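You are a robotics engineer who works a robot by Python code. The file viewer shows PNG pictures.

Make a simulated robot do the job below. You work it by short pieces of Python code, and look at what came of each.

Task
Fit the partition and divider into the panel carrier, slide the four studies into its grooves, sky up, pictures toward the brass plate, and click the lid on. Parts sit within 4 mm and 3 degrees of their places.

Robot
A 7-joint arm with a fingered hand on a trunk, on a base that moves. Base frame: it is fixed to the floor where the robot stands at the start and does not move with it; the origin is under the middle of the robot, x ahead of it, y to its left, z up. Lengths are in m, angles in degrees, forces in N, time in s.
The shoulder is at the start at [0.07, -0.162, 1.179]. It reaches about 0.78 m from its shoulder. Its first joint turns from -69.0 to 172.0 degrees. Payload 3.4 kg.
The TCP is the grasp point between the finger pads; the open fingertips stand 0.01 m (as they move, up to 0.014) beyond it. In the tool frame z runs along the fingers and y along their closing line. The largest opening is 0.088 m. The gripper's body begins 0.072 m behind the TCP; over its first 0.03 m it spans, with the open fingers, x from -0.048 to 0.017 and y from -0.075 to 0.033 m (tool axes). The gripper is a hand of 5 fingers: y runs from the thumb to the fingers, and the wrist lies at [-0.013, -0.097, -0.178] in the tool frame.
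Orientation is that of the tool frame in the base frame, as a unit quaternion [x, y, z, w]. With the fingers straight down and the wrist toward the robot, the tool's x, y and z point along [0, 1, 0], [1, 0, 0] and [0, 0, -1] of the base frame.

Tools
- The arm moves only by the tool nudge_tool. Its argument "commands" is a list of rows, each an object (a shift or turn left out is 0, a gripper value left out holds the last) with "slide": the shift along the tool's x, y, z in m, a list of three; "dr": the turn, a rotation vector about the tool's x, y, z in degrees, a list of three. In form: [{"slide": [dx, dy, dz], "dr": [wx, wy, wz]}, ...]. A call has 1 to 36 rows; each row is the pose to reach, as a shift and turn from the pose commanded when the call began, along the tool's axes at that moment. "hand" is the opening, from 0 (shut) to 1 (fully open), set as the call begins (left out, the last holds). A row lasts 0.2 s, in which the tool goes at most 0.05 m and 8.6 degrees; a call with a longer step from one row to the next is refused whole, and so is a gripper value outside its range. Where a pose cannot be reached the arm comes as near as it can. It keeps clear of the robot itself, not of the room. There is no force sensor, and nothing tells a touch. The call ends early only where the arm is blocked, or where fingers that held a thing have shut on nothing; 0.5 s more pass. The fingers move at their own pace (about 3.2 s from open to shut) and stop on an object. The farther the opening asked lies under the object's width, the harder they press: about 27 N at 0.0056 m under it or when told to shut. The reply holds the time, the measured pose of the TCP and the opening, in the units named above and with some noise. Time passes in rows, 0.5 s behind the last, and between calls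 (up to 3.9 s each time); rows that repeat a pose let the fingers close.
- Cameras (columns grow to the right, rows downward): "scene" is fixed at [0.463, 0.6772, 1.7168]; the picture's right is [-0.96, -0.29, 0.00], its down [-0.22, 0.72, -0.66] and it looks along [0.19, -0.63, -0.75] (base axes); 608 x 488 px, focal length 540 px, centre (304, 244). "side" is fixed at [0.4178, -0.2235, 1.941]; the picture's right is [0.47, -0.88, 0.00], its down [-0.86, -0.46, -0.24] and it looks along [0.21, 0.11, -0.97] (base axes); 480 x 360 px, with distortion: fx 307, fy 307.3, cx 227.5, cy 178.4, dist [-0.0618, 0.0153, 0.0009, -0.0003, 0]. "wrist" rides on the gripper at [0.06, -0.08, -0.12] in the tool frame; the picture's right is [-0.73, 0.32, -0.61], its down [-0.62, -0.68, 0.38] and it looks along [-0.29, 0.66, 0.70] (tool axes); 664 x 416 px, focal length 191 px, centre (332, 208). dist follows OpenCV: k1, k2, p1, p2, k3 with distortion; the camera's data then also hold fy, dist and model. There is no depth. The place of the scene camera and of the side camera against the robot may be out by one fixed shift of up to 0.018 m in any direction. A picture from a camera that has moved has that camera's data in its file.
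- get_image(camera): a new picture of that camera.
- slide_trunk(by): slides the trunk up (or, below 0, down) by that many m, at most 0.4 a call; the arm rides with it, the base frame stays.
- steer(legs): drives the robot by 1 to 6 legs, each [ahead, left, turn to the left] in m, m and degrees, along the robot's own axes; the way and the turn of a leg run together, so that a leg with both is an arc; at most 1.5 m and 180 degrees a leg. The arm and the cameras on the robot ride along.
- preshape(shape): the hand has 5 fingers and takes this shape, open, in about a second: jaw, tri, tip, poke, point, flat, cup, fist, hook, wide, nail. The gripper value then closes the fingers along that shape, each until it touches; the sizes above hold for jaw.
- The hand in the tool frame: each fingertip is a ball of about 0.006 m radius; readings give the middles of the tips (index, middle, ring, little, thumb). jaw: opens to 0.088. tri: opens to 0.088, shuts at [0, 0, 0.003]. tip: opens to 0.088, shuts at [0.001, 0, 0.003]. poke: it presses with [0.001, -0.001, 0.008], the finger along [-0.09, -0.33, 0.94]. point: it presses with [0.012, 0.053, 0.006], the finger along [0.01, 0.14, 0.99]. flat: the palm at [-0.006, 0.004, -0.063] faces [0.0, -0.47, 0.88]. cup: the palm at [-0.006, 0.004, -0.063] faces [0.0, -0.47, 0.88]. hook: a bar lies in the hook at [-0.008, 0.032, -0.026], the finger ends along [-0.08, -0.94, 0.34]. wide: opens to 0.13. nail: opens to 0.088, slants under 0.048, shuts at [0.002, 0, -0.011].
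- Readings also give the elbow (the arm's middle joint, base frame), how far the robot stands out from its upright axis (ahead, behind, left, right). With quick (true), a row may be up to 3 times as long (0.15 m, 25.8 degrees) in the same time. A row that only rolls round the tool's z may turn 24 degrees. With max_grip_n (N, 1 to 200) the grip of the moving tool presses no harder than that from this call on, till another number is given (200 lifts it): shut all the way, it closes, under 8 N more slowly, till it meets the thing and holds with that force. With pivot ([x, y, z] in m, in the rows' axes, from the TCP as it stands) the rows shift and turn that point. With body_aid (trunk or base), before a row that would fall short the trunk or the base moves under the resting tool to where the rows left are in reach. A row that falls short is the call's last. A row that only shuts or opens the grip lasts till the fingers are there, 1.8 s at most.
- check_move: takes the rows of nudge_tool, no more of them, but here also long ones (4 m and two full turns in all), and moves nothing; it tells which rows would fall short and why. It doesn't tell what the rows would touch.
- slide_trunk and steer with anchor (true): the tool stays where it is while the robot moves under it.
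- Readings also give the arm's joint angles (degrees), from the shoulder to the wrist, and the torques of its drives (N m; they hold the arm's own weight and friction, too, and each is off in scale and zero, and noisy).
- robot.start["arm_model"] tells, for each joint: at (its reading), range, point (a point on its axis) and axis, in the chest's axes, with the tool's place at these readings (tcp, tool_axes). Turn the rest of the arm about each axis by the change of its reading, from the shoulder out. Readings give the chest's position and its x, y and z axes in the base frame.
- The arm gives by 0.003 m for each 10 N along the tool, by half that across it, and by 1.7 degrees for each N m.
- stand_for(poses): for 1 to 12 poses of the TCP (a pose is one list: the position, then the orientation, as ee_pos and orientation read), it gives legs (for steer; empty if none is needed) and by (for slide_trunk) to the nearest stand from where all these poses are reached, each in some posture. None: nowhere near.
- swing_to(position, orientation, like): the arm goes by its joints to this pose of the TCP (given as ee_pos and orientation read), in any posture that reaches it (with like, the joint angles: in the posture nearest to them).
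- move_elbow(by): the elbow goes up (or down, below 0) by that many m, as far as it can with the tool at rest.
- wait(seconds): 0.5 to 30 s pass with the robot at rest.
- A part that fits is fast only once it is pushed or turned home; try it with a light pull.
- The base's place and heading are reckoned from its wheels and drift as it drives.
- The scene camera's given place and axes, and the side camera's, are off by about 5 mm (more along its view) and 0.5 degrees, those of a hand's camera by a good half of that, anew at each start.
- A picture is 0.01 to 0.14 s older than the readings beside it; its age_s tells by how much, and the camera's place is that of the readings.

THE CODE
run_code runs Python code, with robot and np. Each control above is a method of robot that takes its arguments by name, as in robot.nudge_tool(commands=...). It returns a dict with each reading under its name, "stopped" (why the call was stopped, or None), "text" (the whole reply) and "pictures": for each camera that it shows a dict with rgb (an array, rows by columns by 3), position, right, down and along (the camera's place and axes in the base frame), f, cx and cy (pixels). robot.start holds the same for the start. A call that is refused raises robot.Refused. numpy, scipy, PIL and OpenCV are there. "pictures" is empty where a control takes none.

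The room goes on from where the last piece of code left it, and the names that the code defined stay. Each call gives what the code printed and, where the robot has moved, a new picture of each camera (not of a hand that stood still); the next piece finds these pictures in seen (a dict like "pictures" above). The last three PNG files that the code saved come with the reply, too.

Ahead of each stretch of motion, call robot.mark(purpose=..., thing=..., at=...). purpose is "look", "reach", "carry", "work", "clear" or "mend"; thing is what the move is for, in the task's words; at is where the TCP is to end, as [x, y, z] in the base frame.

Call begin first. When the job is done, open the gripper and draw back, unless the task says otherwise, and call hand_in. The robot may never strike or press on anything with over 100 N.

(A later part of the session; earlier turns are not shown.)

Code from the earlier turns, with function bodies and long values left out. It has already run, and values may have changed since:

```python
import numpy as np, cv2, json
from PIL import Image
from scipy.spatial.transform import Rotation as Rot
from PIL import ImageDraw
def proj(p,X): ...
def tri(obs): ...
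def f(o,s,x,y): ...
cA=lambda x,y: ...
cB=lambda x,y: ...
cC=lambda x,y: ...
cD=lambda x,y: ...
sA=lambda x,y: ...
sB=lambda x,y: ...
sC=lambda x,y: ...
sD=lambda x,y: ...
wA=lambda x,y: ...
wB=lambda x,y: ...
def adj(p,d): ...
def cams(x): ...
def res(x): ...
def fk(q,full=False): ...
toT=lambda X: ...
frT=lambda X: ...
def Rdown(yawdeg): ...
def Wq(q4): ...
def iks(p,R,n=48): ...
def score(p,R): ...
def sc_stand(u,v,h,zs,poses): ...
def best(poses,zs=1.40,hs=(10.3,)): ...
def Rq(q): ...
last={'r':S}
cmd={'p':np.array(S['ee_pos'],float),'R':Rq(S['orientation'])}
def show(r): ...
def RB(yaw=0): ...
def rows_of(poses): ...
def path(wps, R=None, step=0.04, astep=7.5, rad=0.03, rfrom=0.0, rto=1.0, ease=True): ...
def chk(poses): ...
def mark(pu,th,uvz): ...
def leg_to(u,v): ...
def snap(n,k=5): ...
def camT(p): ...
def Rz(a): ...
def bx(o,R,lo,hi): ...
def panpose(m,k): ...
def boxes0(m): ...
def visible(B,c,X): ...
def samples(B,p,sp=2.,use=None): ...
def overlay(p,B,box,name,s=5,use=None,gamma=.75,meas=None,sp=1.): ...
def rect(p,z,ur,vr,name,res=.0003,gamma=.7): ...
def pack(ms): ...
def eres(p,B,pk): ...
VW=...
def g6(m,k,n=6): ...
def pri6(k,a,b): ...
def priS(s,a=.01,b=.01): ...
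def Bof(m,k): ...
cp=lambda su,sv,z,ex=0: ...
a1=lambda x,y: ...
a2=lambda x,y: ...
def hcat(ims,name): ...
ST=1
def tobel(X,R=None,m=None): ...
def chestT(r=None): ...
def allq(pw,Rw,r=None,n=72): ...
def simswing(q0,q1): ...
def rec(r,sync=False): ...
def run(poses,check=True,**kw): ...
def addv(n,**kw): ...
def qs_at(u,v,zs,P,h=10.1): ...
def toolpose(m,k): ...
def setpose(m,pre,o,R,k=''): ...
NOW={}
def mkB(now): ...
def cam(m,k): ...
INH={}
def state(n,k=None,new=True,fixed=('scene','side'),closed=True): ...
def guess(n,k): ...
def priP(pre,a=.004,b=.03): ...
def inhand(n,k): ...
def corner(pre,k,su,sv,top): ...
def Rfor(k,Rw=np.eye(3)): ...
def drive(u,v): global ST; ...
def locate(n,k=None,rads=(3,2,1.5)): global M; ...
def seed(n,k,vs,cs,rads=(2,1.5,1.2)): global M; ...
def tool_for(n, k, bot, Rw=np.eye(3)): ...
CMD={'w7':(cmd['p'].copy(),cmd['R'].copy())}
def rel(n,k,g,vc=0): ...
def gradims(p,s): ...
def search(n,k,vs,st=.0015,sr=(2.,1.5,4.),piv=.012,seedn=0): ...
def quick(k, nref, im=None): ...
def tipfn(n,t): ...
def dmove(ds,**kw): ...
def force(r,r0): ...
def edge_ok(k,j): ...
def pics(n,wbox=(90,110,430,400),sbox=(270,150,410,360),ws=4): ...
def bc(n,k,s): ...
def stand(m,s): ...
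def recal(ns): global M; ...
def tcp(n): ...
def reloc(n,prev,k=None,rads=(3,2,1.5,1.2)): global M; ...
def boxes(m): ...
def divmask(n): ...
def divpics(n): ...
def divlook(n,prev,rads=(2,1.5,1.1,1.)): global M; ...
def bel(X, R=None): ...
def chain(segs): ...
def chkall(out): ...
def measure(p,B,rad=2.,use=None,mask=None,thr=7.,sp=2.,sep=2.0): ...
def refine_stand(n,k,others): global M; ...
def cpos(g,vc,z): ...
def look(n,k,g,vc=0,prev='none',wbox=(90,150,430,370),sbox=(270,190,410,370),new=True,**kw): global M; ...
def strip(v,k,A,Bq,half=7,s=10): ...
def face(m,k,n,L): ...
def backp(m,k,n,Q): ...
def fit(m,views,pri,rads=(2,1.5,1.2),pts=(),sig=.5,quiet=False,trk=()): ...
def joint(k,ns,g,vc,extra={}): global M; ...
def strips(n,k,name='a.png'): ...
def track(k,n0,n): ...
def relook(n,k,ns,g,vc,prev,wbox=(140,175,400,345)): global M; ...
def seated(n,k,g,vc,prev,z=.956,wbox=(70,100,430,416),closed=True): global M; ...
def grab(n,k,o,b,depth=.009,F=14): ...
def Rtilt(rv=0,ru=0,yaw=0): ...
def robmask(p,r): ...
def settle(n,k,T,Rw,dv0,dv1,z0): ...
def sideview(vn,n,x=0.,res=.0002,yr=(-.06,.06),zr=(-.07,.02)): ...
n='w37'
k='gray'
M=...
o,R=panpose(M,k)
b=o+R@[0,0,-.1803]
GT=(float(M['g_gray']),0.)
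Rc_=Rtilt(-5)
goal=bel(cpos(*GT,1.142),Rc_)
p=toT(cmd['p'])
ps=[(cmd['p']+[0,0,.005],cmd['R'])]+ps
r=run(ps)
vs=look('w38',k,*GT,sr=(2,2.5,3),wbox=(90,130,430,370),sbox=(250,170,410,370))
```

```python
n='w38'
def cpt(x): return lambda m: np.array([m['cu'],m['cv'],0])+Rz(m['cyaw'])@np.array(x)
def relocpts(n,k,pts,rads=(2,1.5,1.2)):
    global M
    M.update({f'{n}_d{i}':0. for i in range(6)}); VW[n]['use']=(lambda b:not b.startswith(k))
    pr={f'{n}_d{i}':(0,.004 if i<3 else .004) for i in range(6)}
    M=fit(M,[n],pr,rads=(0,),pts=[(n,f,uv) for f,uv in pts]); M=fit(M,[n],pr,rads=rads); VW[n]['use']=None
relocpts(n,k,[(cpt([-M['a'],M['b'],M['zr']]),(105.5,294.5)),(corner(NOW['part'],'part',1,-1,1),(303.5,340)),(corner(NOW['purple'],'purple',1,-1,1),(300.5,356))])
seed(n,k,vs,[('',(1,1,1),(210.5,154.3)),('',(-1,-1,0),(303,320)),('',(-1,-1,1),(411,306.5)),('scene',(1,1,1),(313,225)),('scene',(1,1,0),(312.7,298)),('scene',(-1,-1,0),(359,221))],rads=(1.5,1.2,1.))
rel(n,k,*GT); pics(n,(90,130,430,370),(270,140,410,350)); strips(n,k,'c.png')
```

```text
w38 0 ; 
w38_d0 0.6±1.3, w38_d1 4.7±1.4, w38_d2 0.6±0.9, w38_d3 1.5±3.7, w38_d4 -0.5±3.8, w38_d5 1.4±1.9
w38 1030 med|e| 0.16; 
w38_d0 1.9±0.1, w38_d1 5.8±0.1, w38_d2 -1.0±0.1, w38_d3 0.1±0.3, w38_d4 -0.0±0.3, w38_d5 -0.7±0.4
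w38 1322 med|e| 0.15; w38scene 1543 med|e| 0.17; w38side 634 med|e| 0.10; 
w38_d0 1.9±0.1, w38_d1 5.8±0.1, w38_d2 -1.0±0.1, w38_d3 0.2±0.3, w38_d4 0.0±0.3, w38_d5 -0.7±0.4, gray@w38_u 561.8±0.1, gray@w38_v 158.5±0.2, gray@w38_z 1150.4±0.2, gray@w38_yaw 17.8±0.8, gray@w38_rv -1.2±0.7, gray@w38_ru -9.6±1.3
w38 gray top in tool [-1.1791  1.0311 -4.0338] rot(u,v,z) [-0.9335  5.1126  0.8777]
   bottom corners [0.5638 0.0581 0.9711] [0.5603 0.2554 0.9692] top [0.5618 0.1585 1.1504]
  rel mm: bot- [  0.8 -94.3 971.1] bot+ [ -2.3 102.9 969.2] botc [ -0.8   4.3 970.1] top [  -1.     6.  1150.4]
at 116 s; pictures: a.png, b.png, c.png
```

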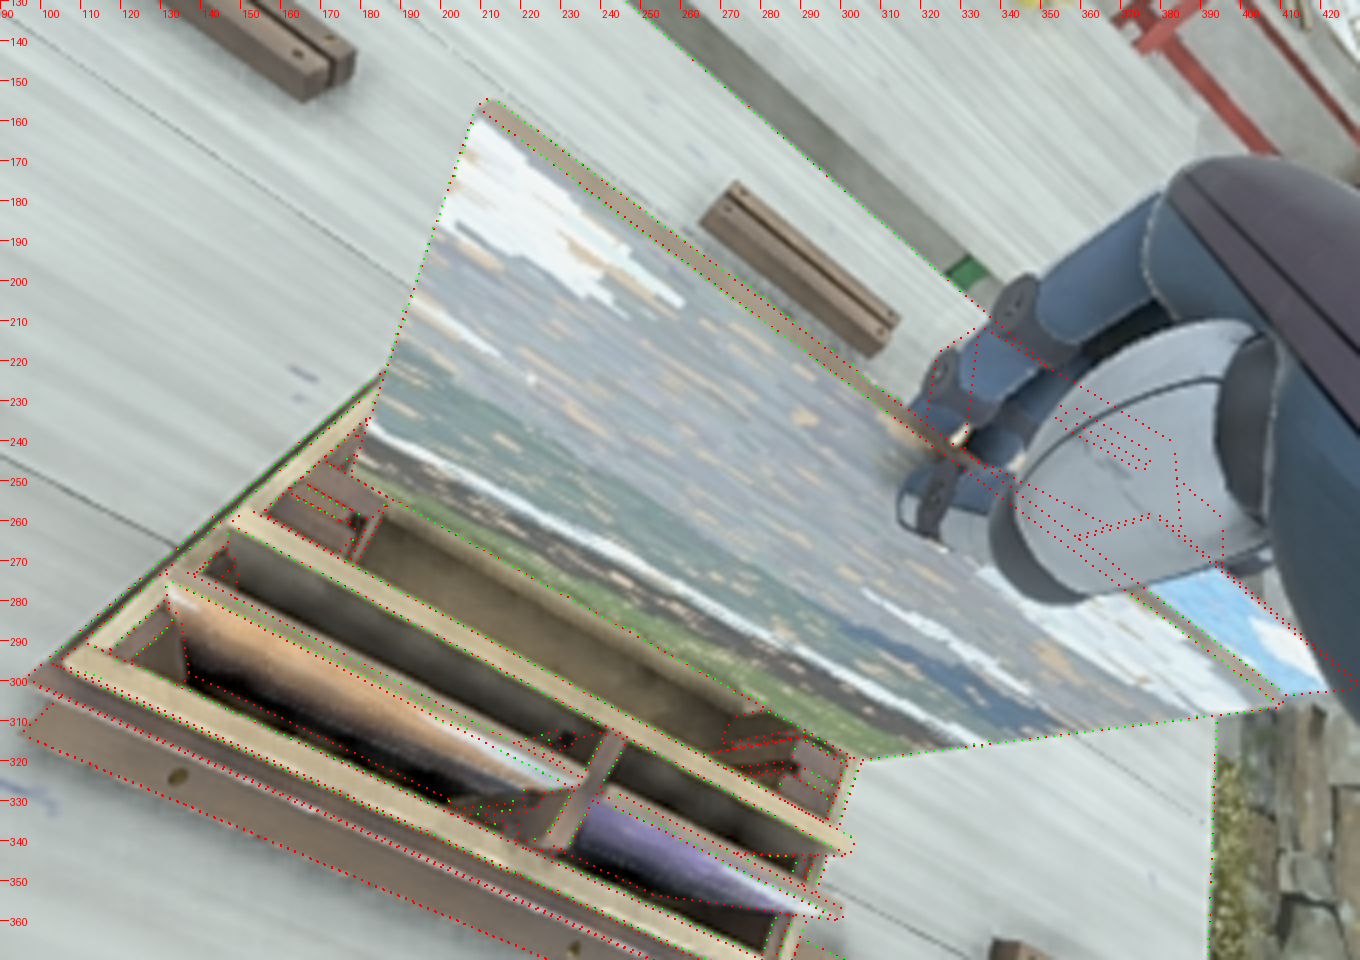

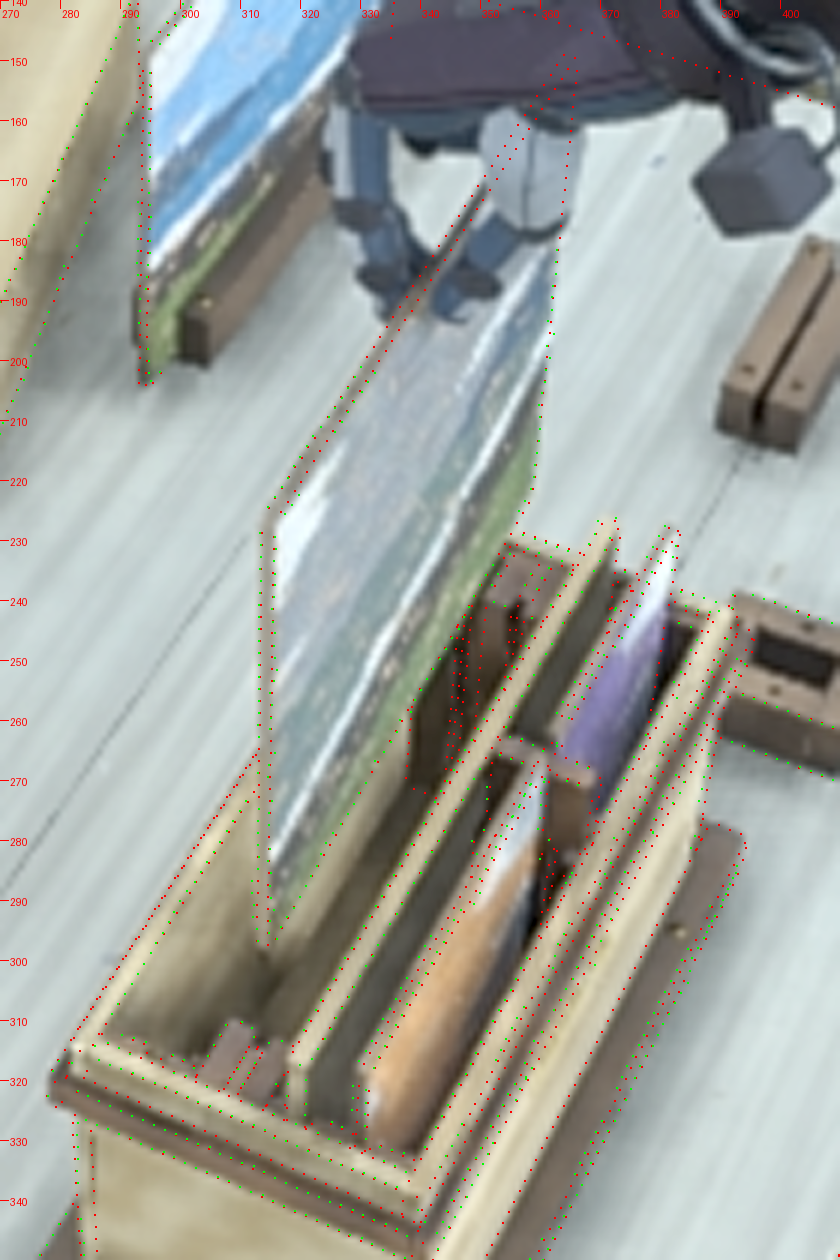

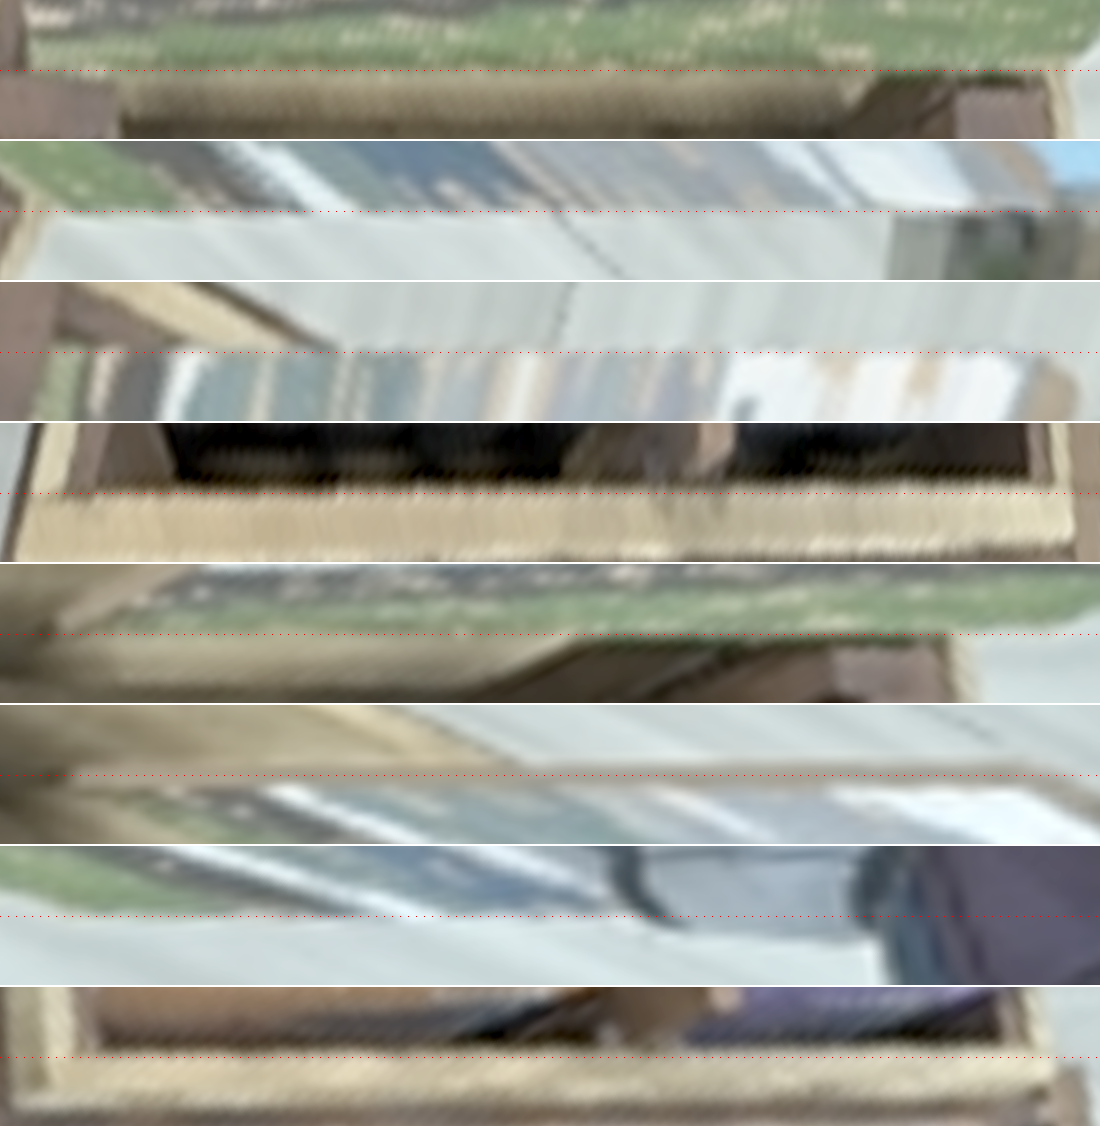

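```python
joint(k,[n],*GT)
print([b for b in Bof(M,n) if not b.startswith('div')])
def rect2(vn,z,ur,vr,res=.0001,lines=()):
    I=rect(cam(M,vn),z,ur,vr,None,res,gamma=.55); D=ImageDraw.Draw(I)
    for a,b_ in lines:
        for t in np.linspace(0,1,25):
            X=cpos(*(np.array(a)*(1-t)+np.array(b_)*t),0); x,y=(vr[1]-X[1])/res,(ur[1]-X[0])/res; D.rectangle([x-.5,y-.5,x+.5,y+.5],fill='red')
    return np.array(I)
def glines():
    L=[]
    for s in(1,-1):
        for e in(1,-1):
            L+=[((M['g_gray']+e*M['gw'],s*.094),(M['g_gray']+e*M['gw'],s*M['gb'])),((M['g_blue']+e*M['gw'],s*.114),(M['g_blue']+e*M['gw'],s*.1203))]
        L+=[((M['g_gray']-M['gw'],s*M['gb']),(M['g_gray']+M['gw'],s*M['gb']))]
    return L
ims=[np.hstack([rect2(v,M['zt'],(.545,.605),vr,lines=glines()) for vr in((.225,.285),(.02,.08))]) for v in('w38','w38scene')]
Image.fromarray(np.vstack(ims)).save('a.png')
```

```text
{'_w': 197.6, '_h': 179.7, '_t': 3.3} {}
w38 gray top in tool [-1.3874  1.1505 -3.8631] rot(u,v,z) [-0.8729  5.1837  0.9195]
   bottom corners [0.5638 0.058  0.9714] [0.5601 0.2555 0.9697] top [0.5619 0.1583 1.1502]
  rel mm: bot- [  0.8 -94.5 971.4] bot+ [ -2.5 103.1 969.7] botc [ -0.9   4.3 970.6] top [  -0.8    5.8 1150.2]
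['table', 'wf', 'wb', 'wl', 'wr', 'lf', 'lb', 'll', 'lr', 'pf', 'pb', 'pl', 'pr', 'dh', 'lid', 'handle', 'part', 'blue', 'gray', 'orange', 'purple', '_hpart', '_hblue', '_hgray', '_horange', '_hpurple', 'ribl0', 'ribl1', 'ribl2', 'ribl3', 'ribl4', 'ribl5', 'ribl6', 'ribl7', 'frl', 'part_rl', 'ribr0', 'ribr1', 'ribr2', 'ribr3', 'ribr4', 'ribr5', 'ribr6', 'ribr7', 'frr', 'part_rr', '_floor']
at 116 s; pictures: a.png
```

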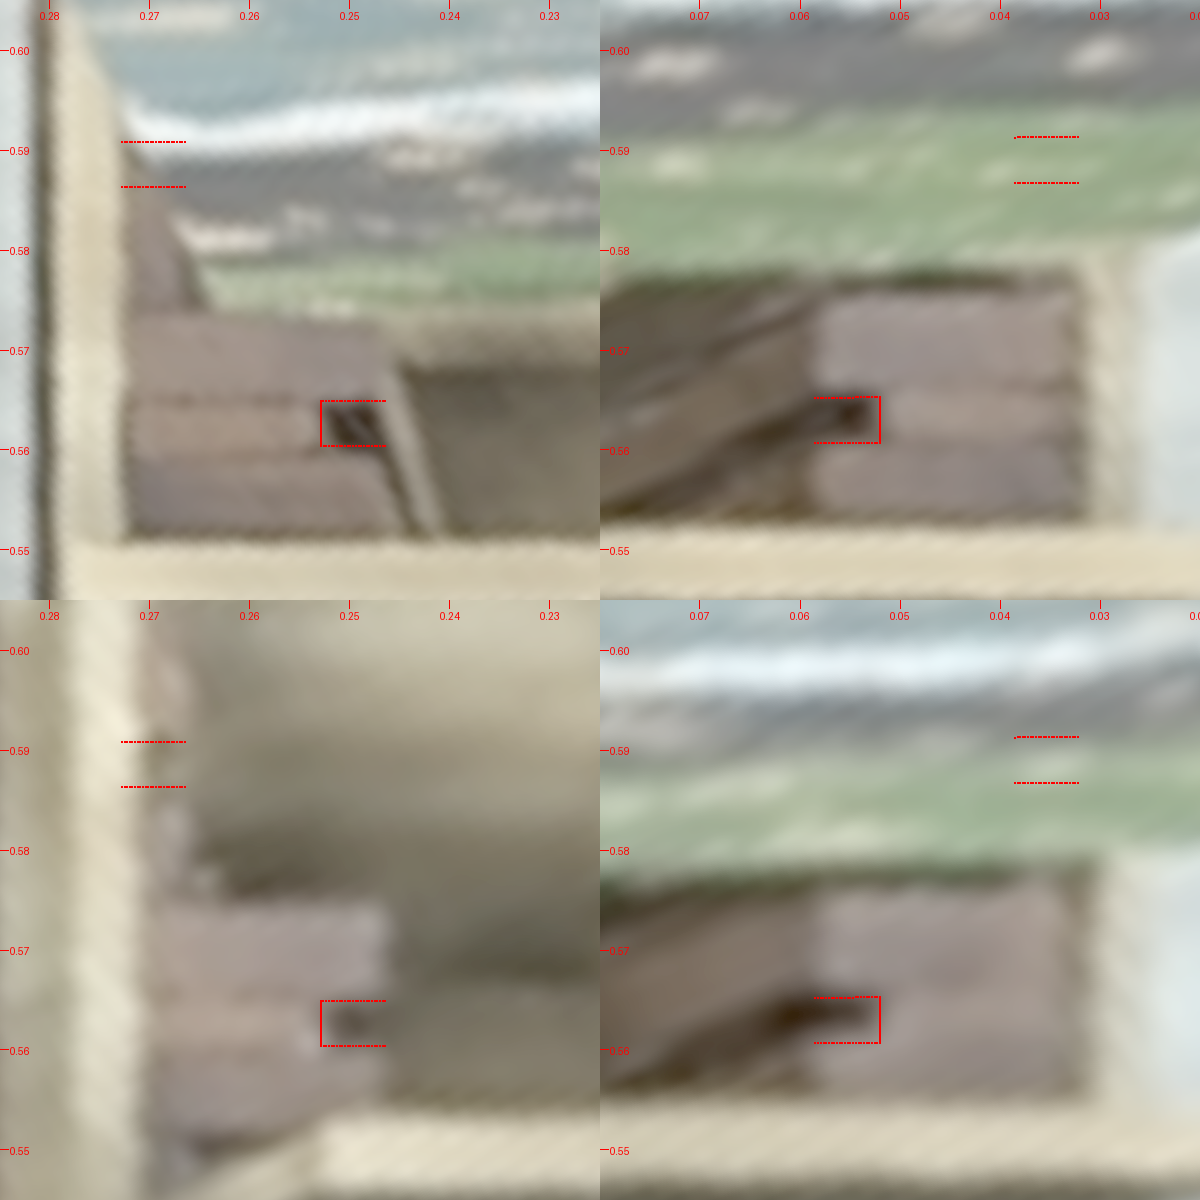

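```python
NEST={b:v for b,v in boxes(M).items() if b in('pf','pb','pl','pr')}
_bx3=boxes
def boxes(m):
    B=_bx3(m); B.update(NEST); return B
C0=(M['cu'],M['cv'],M['cyaw'])
def recar(n,k=None,parts=('part','div','orange','purple')):
    global M
    vs=[v for v in(n,n+'scene',n+'side') if v in VW]
    for v in vs: VW[v]['use']=(lambda b:not b.startswith(k)) if k else None
    pri={'cu':(None,.001),'cv':(None,.001),'cyaw':(None,.006),**pri6(n+'_d',.002,.004)}
    for q in parts: pri.update({NOW[q]+'_u':(None,.001),NOW[q]+'_v':(None,.001),NOW[q]+'_yaw':(None,.006)})
    M=fit(M,vs,pri,rads=(1.5,1.2,1.))
    for v in vs: VW[v]['use']=None
print(C0); recar(n,k); joint(k,[n],*GT)
ims=[np.hstack([rect2(v,M['zt'],(.545,.605),vr,lines=glines()) for vr in((.225,.285),(.02,.08))]) for v in('w38','w38scene')]
Image.fromarray(np.vstack(ims)).save('a.png')
```

```text
(np.float64(0.5545414997118567), np.float64(0.15244049080682096), np.float64(0.0018731662082453761))
w38 1035 med|e| 0.13; w38scene 1392 med|e| 0.10; w38side 624 med|e| 0.10; 
cu 555.2±0.1, cv 152.2±0.1, cyaw 6.3±0.7, w38_d0 2.7±0.2, w38_d1 5.3±0.2, w38_d2 -0.7±0.1, w38_d3 0.8±0.3, w38_d4 1.3±0.4, w38_d5 -0.5±0.4, part@w17_u 541.6±0.1, part@w17_v 152.5±0.4, part@w17_yaw 6.2±0.9, div@w23_u 520.9±0.4, div@w23_v 137.4±0.2, div@w23_yaw 1576.4±5.7, orange@w30_u 521.3±0.1, orange@w30_v 206.4±0.6, orange@w30_yaw 5.8±1.8, purple@w36_u 522.0±0.1, purple@w36_v 82.7±0.9, purple@w36_yaw -3.3±3.3
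{'_w': 197.2, '_h': 179.3, '_t': 3.3} {}
w38 gray top in tool [-1.2615  0.9649 -4.1289] rot(u,v,z) [-0.8625  5.2081  0.932 ]
   bottom corners [0.5639 0.0581 0.9721] [0.5601 0.2552 0.9705] top [0.5623 0.1581 1.1506]
  rel mm: bot- [ -0.2 -94.2 972.1] bot+ [ -2.7 102.9 970.5] botc [ -1.4   4.4 971.3] top [  -1.2    5.8 1150.6]
at 116 s; pictures: a.png
```

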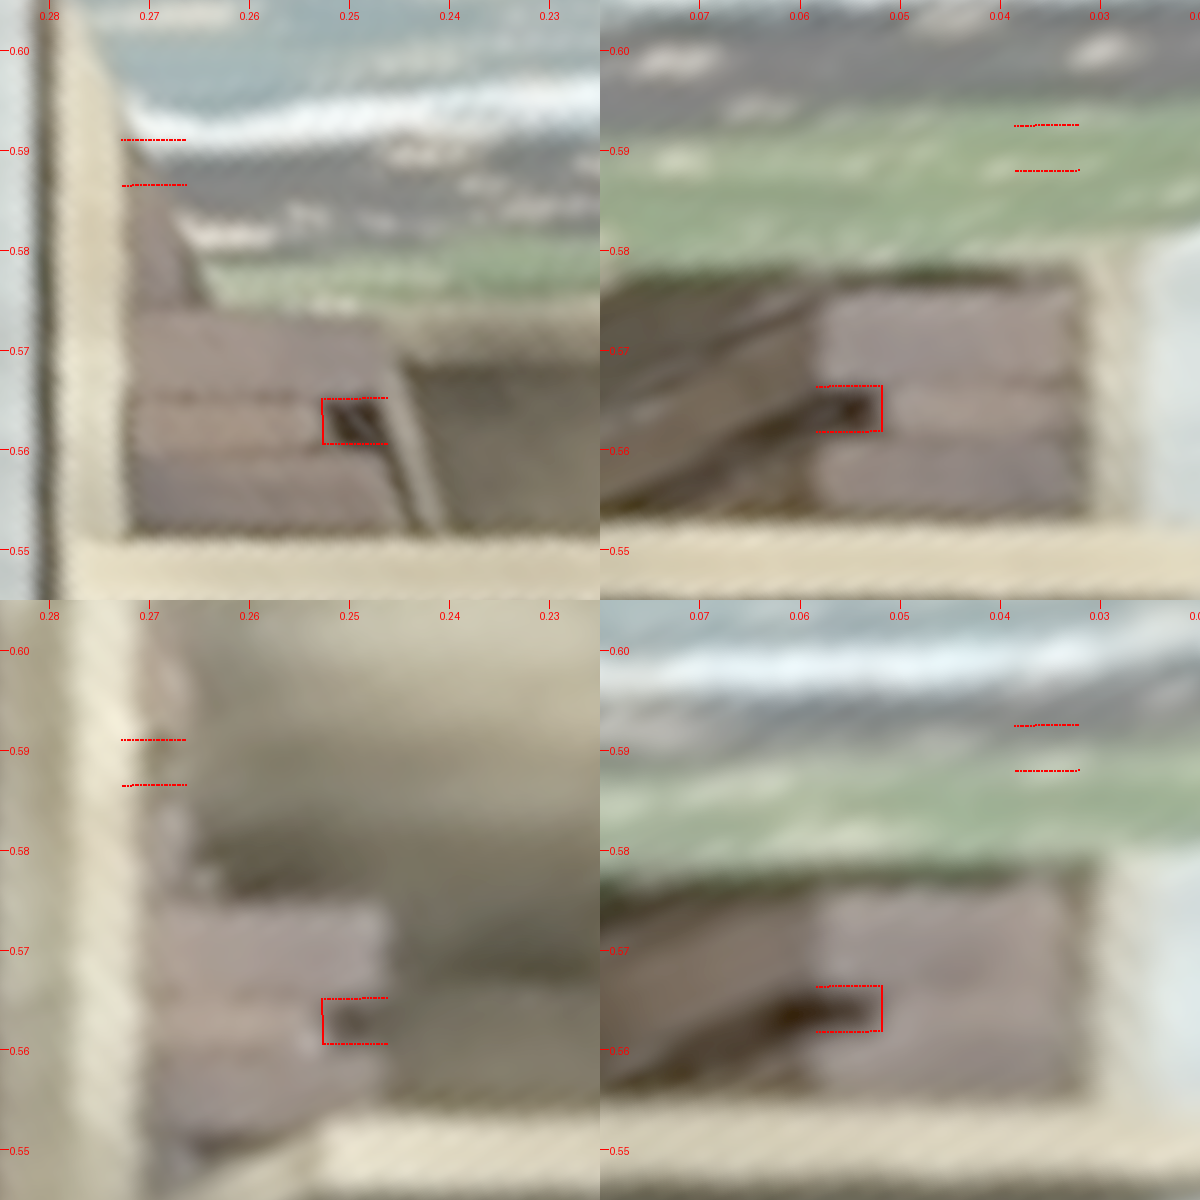

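```python
GT=(.008,0.); M['g_gray']=.008
mark('carry','gray study',bel(cpos(*GT,1.092),cmd['R']))
settle(n,k,GT,np.eye(3),0,0,.958)
relook('w39',k,['w38'],*GT,'w38',wbox=(140,195,340,355))
```

```text
t 117.4 stop None uvz [0.5674 0.1562 1.0884] yaw,rv,ru [-0.64 -5.25  0.36] w 0.0001 
  q [95.4, 108.6, -131.1, 105.5, 47.5, -16.7, 38.1] tau [1.63, -1.25, 4.84, 0.53, -0.16, 0.5, 0.05] base [0.2631, 0.5459, 0.2] chest [0.2648, 0.5421, 1.4353]
  EXTRA {"joints allow a turn about the tool's z of": [30.0, 0.0]}
[[0.0074, 0.0035, 0.0034], [-0.0082, 0.0049, 0.0028], [-0.0212, -0.0042, -0.0553], [-0.0305, -0.0039, -0.0592], [-0.0003, -0.0069, 0.0024]]
w39 cam in tool [ 0.0589 -0.0784 -0.121 ] [-39.1767  45.5301 136.0996]
w39 1143 med|e| 0.19; 
w39_d0 2.8±0.1, w39_d1 5.2±0.1, w39_d2 -0.8±0.1, w39_d3 0.7±0.2, w39_d4 1.0±0.3, w39_d5 0.0±0.3
  track w38 w39 corr 0.985 [-0.5 -0.   0.6 -0.8 -0.8  0.5]
{'_w': 197.3, '_h': 179.2, '_t': 3.3} {}
w38 gray top in tool [-1.3341  1.0478 -4.0137] rot(u,v,z) [-0.8209  5.2555  0.9549]
   bottom corners [0.5639 0.0581 0.972 ] [0.56   0.2553 0.9706] top [0.5624 0.158  1.1504]
  rel mm: bot- [  0.1 -94.2 972. ] bot+ [ -2.6 103.  970.6] botc [ -1.2   4.4 971.3] top [  -0.8    5.7 1150.4]
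w39 gray top in tool [-1.3445  0.9577 -4.0592] rot(u,v,z) [-1.2637  4.9948  1.3298]
   bottom corners [0.5649 0.051  0.9222] [0.5621 0.2483 0.9196] top [0.5631 0.152  1.1001]
  rel mm: bot- [   1.1 -101.2  922.2] bot+ [ -0.5  96.  919.6] botc [  0.3  -2.6 920.9] top [  -0.1   -0.2 1100.1]
at 117 s; pictures: scene, wrist, side, a.png, b.png, c.png
```

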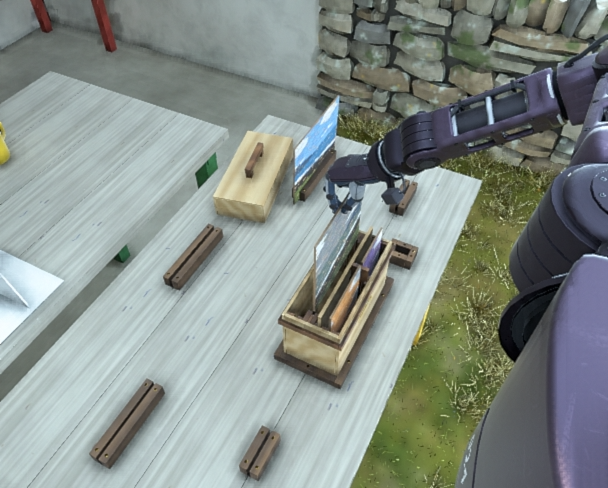

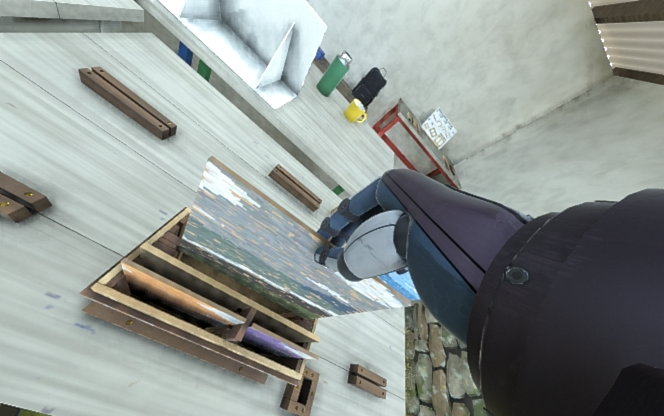

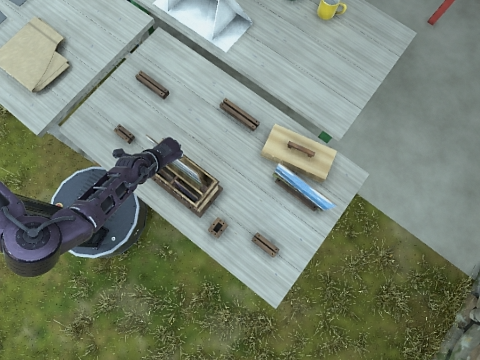

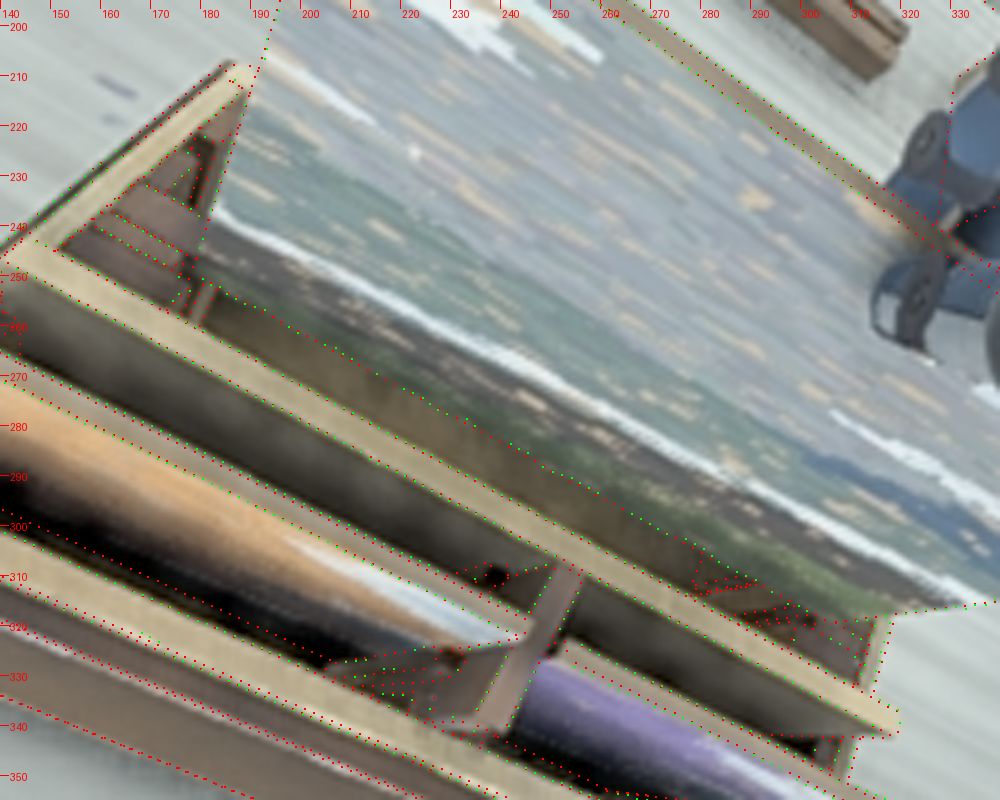

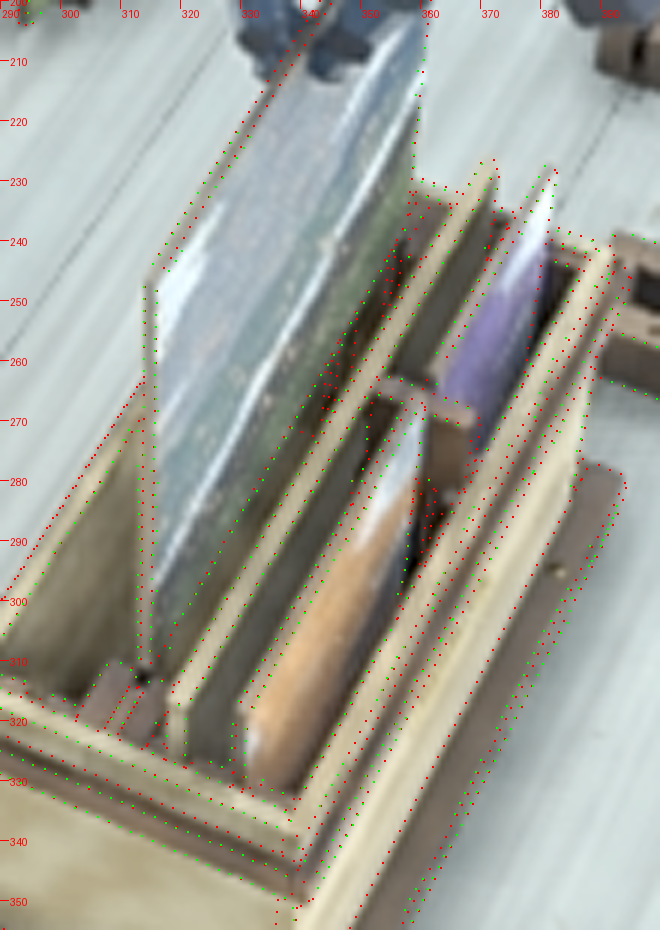

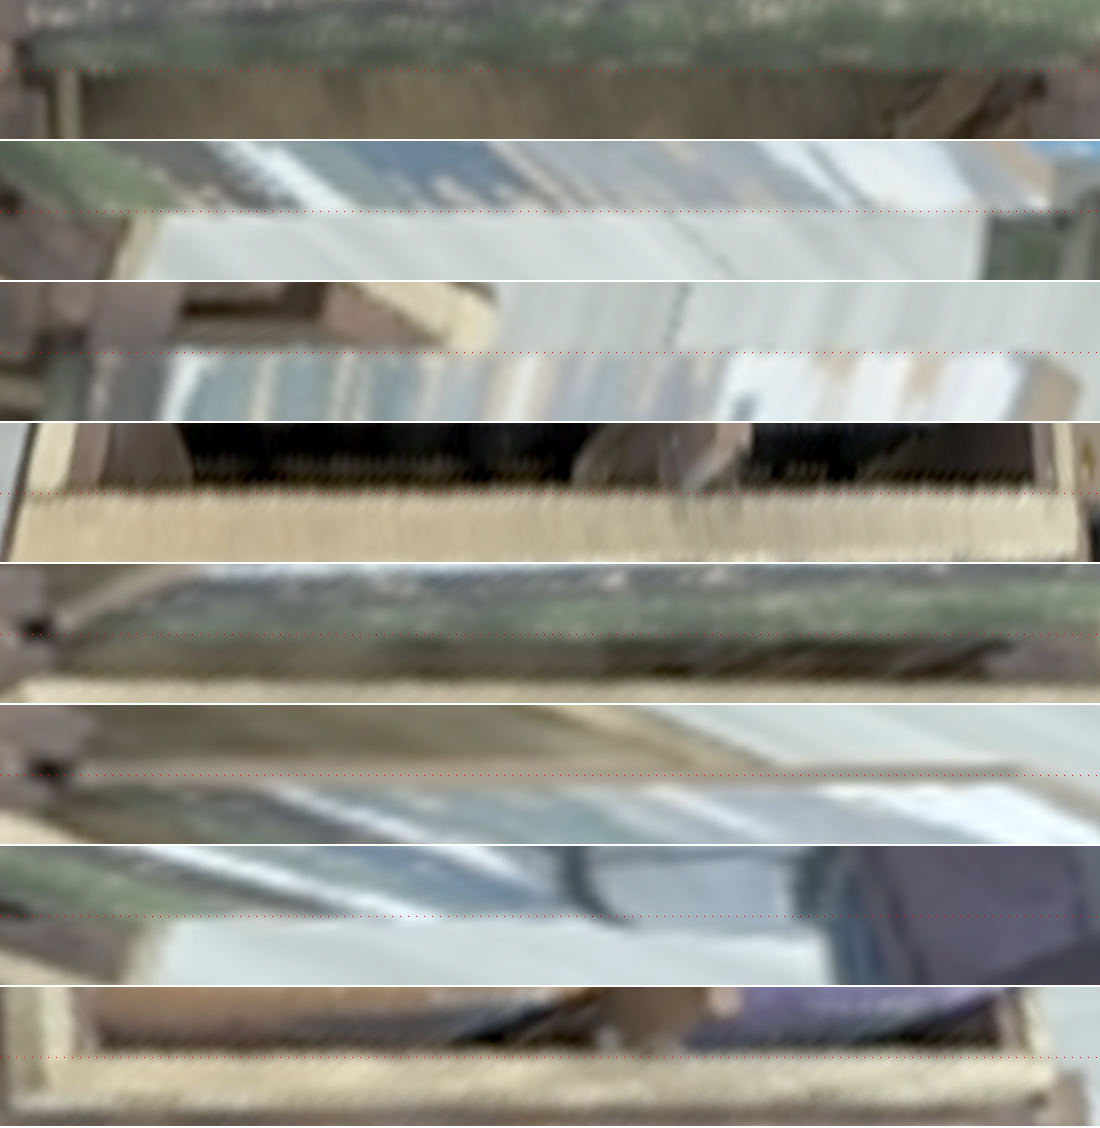

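```python
r0=last['r']
mark('work','gray study',toT(cmd['p'])+[-.0003,.0026,-.012])
r=dmove([(-.0003,.0026,-z,-.5) for z in(.001,.003,.007,.012)]); print(force(r,r0))
relook('w40',k,['w38'],*GT,'w39',wbox=(140,195,340,355))
```

```text
t 118.6 stop None uvz [0.5671 0.1575 1.0782] yaw,rv,ru [-1.21 -5.33  0.42] w 0.0001 
  q [100.4, 108.6, -136.6, 104.7, 42.9, -16.8, 41.9] tau [0.44, -3.27, 2.53, 1.52, 0.14, 0.41, 0.09] base [0.2631, 0.5459, 0.2] chest [0.2629, 0.5425, 1.4344]
  EXTRA {"joints allow a turn about the tool's z of": [20.0, 0.0]}
[  5.6   3.4 -12.5]
w40 cam in tool [ 0.0587 -0.0791 -0.1203] [-39.3846  45.4479 135.9858]
w40 1165 med|e| 0.20; 
w40_d0 3.0±0.1, w40_d1 5.7±0.1, w40_d2 -0.6±0.1, w40_d3 1.4±0.2, w40_d4 -0.6±0.3, w40_d5 -0.7±0.3
  track w38 w40 corr 0.980 [-0.5 -0.2  1.2  1.9 -0.1  0.7]
{'_w': 197.2, '_h': 178.9, '_t': 3.3} {}
w38 gray top in tool [-1.3423  0.9916 -4.1037] rot(u,v,z) [-0.7909  5.2366  0.9657]
   bottom corners [0.5639 0.0582 0.9723] [0.56   0.2554 0.971 ] top [0.5623 0.158  1.1505]
  rel mm: bot- [  0.1 -94.1 972.3] bot+ [ -2.6 103.1 971. ] botc [ -1.2   4.5 971.6] top [  -0.9    5.7 1150.5]
w40 gray top in tool [-2.027   1.1284 -4.6131] rot(u,v,z) [0.0075 5.1863 1.8512]
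   bottom corners [0.5642 0.0555 0.9106] [0.5615 0.2527 0.9121] top [0.5626 0.1527 1.0903]
  rel mm: bot- [  0.4 -96.8 910.6] bot+ [ -1.1 100.4 912.1] botc [ -0.4   1.8 911.4] top [  -0.7    0.4 1090.3]
at 119 s; pictures: scene, wrist, side, a.png, b.png, c.png
```

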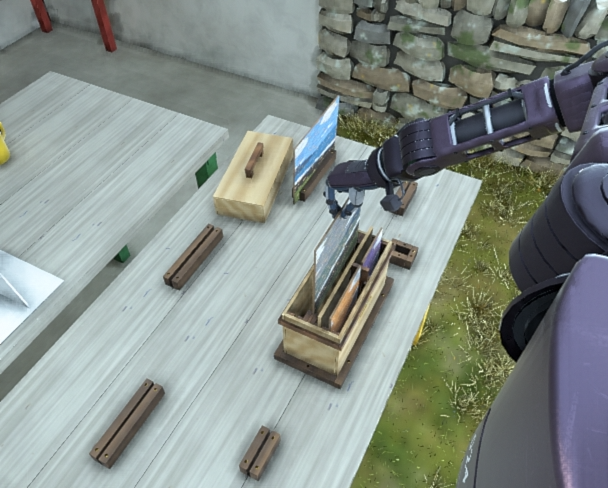

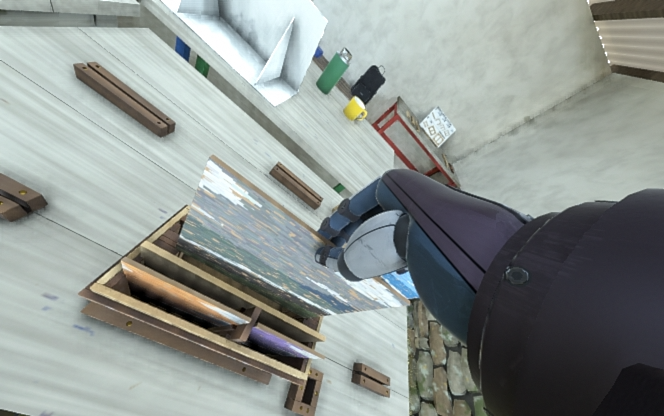

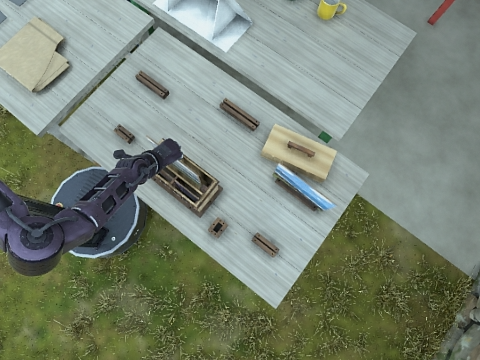

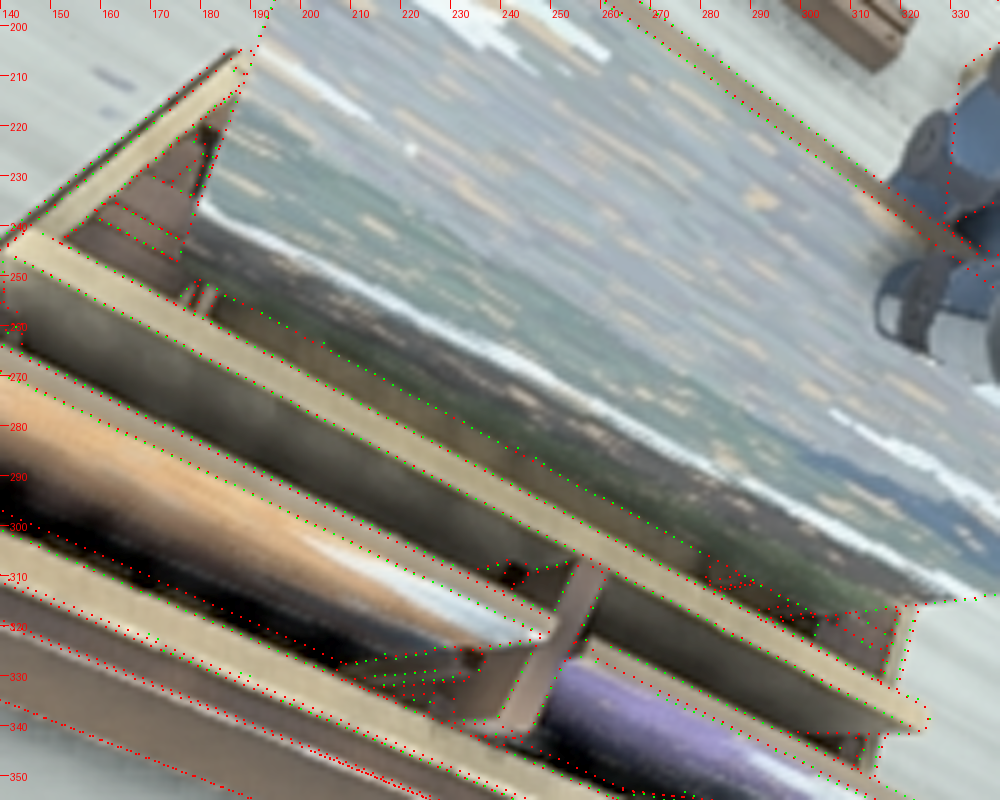

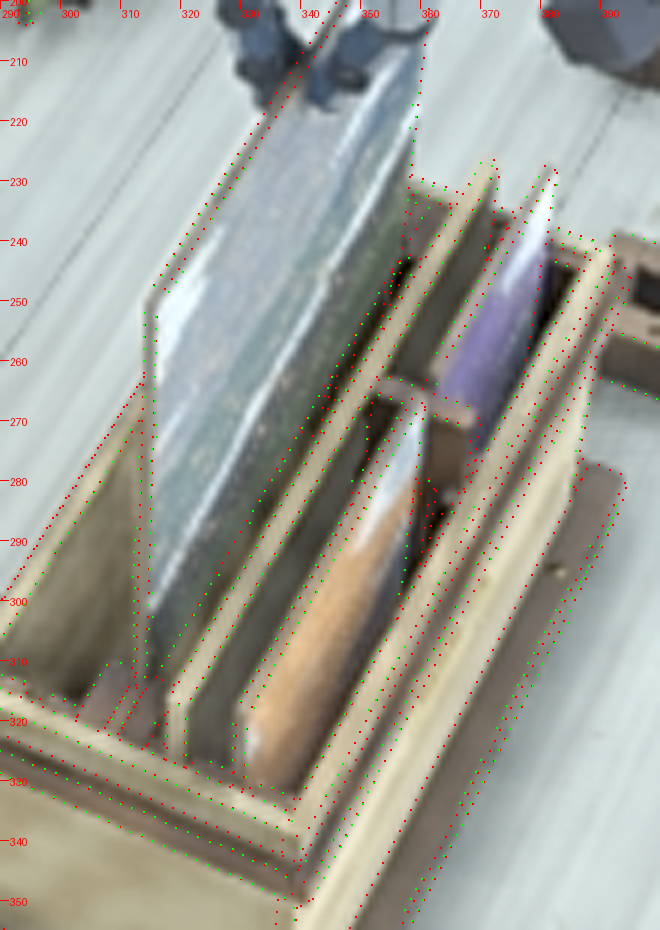

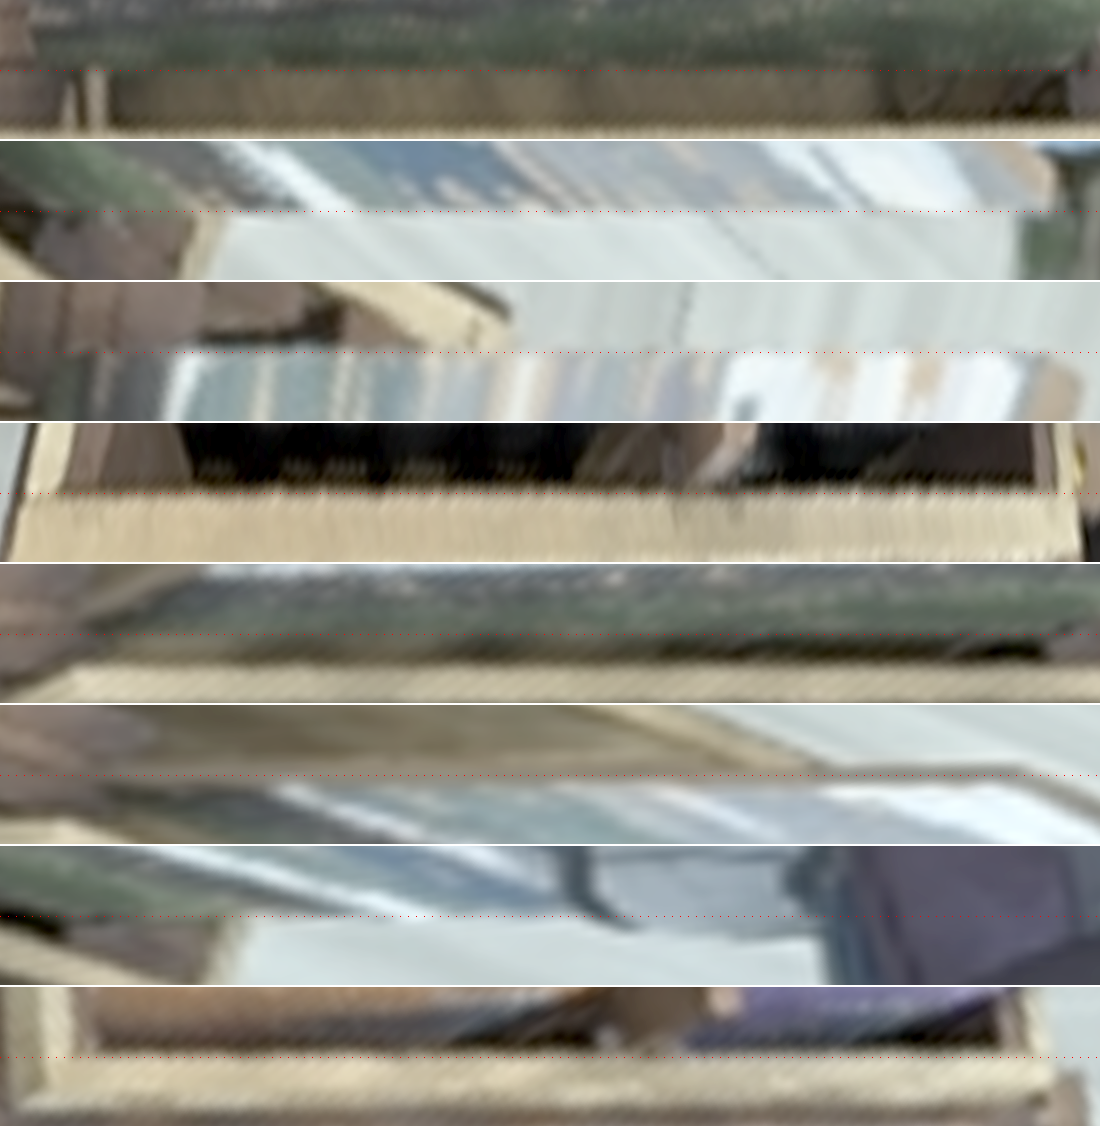

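```python
def zoom(vn,X,r=14,s=20,gam=.5):
    p=cam(M,vn); q=proj(p,np.array([X]))[0]; x0,y0=int(q[0])-r,int(q[1])-r
    c=cv2.resize(p['rgb'][y0:y0+2*r,x0:x0+2*r].astype(np.float32),None,fx=s,fy=s,interpolation=cv2.INTER_CUBIC).clip(0,255)
    c=(255*np.clip((c-10)/150,0,1)**.8).astype(np.uint8)
    return c,(x0,y0),p
def zooms(ns,k,g,hw,name,r=12,s=14):
    rows=[]
    for n_ in ns:
        row=[]
        for vn in(n_,n_+'scene'):
            for sv in(1,-1):
                c,o_,p=zoom(vn,cpos(g,sv*hw,M['zt']),r,s); c=np.ascontiguousarray(c)
                for su in(1,-1):
                    q=(proj(p,np.array([corner(k+'@'+n_,k,su,sv,0)(M)]))[0]-o_)*s; cv2.circle(c,tuple(int(a) for a in q),2,(255,0,0),-1)
                    for vv in(hw,hw-.0065):
                        q=(proj(p,np.array([cpos(g+su*.0026,sv*vv,M['zt'])]))[0]-o_)*s; cv2.circle(c,tuple(int(a) for a in q),2,(0,255,255),-1)
                row.append(c)
        rows.append(np.hstack(row))
    Image.fromarray(np.vstack(rows)).save(name)
zooms(['w38','w39','w40'],k,.008,.1005,'a.png')
print(toT(np.array(last['r']['ee_pos'])-cmd['p']), toT(np.array(r0['ee_pos'])-CMD['w39'][0]), last['r']['fingertips'])
```

```text
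[-0.0006 -0.0026  0.0022] [-0.0006 -0.0013  0.0004] [[0.0053, 0.0047, 0.003], [-0.0077, 0.0045, 0.0037], [-0.0212, -0.0042, -0.0553], [-0.0305, -0.0039, -0.0592], [-0.0019, -0.0076, 0.0026]]
at 119 s; pictures: a.png
```

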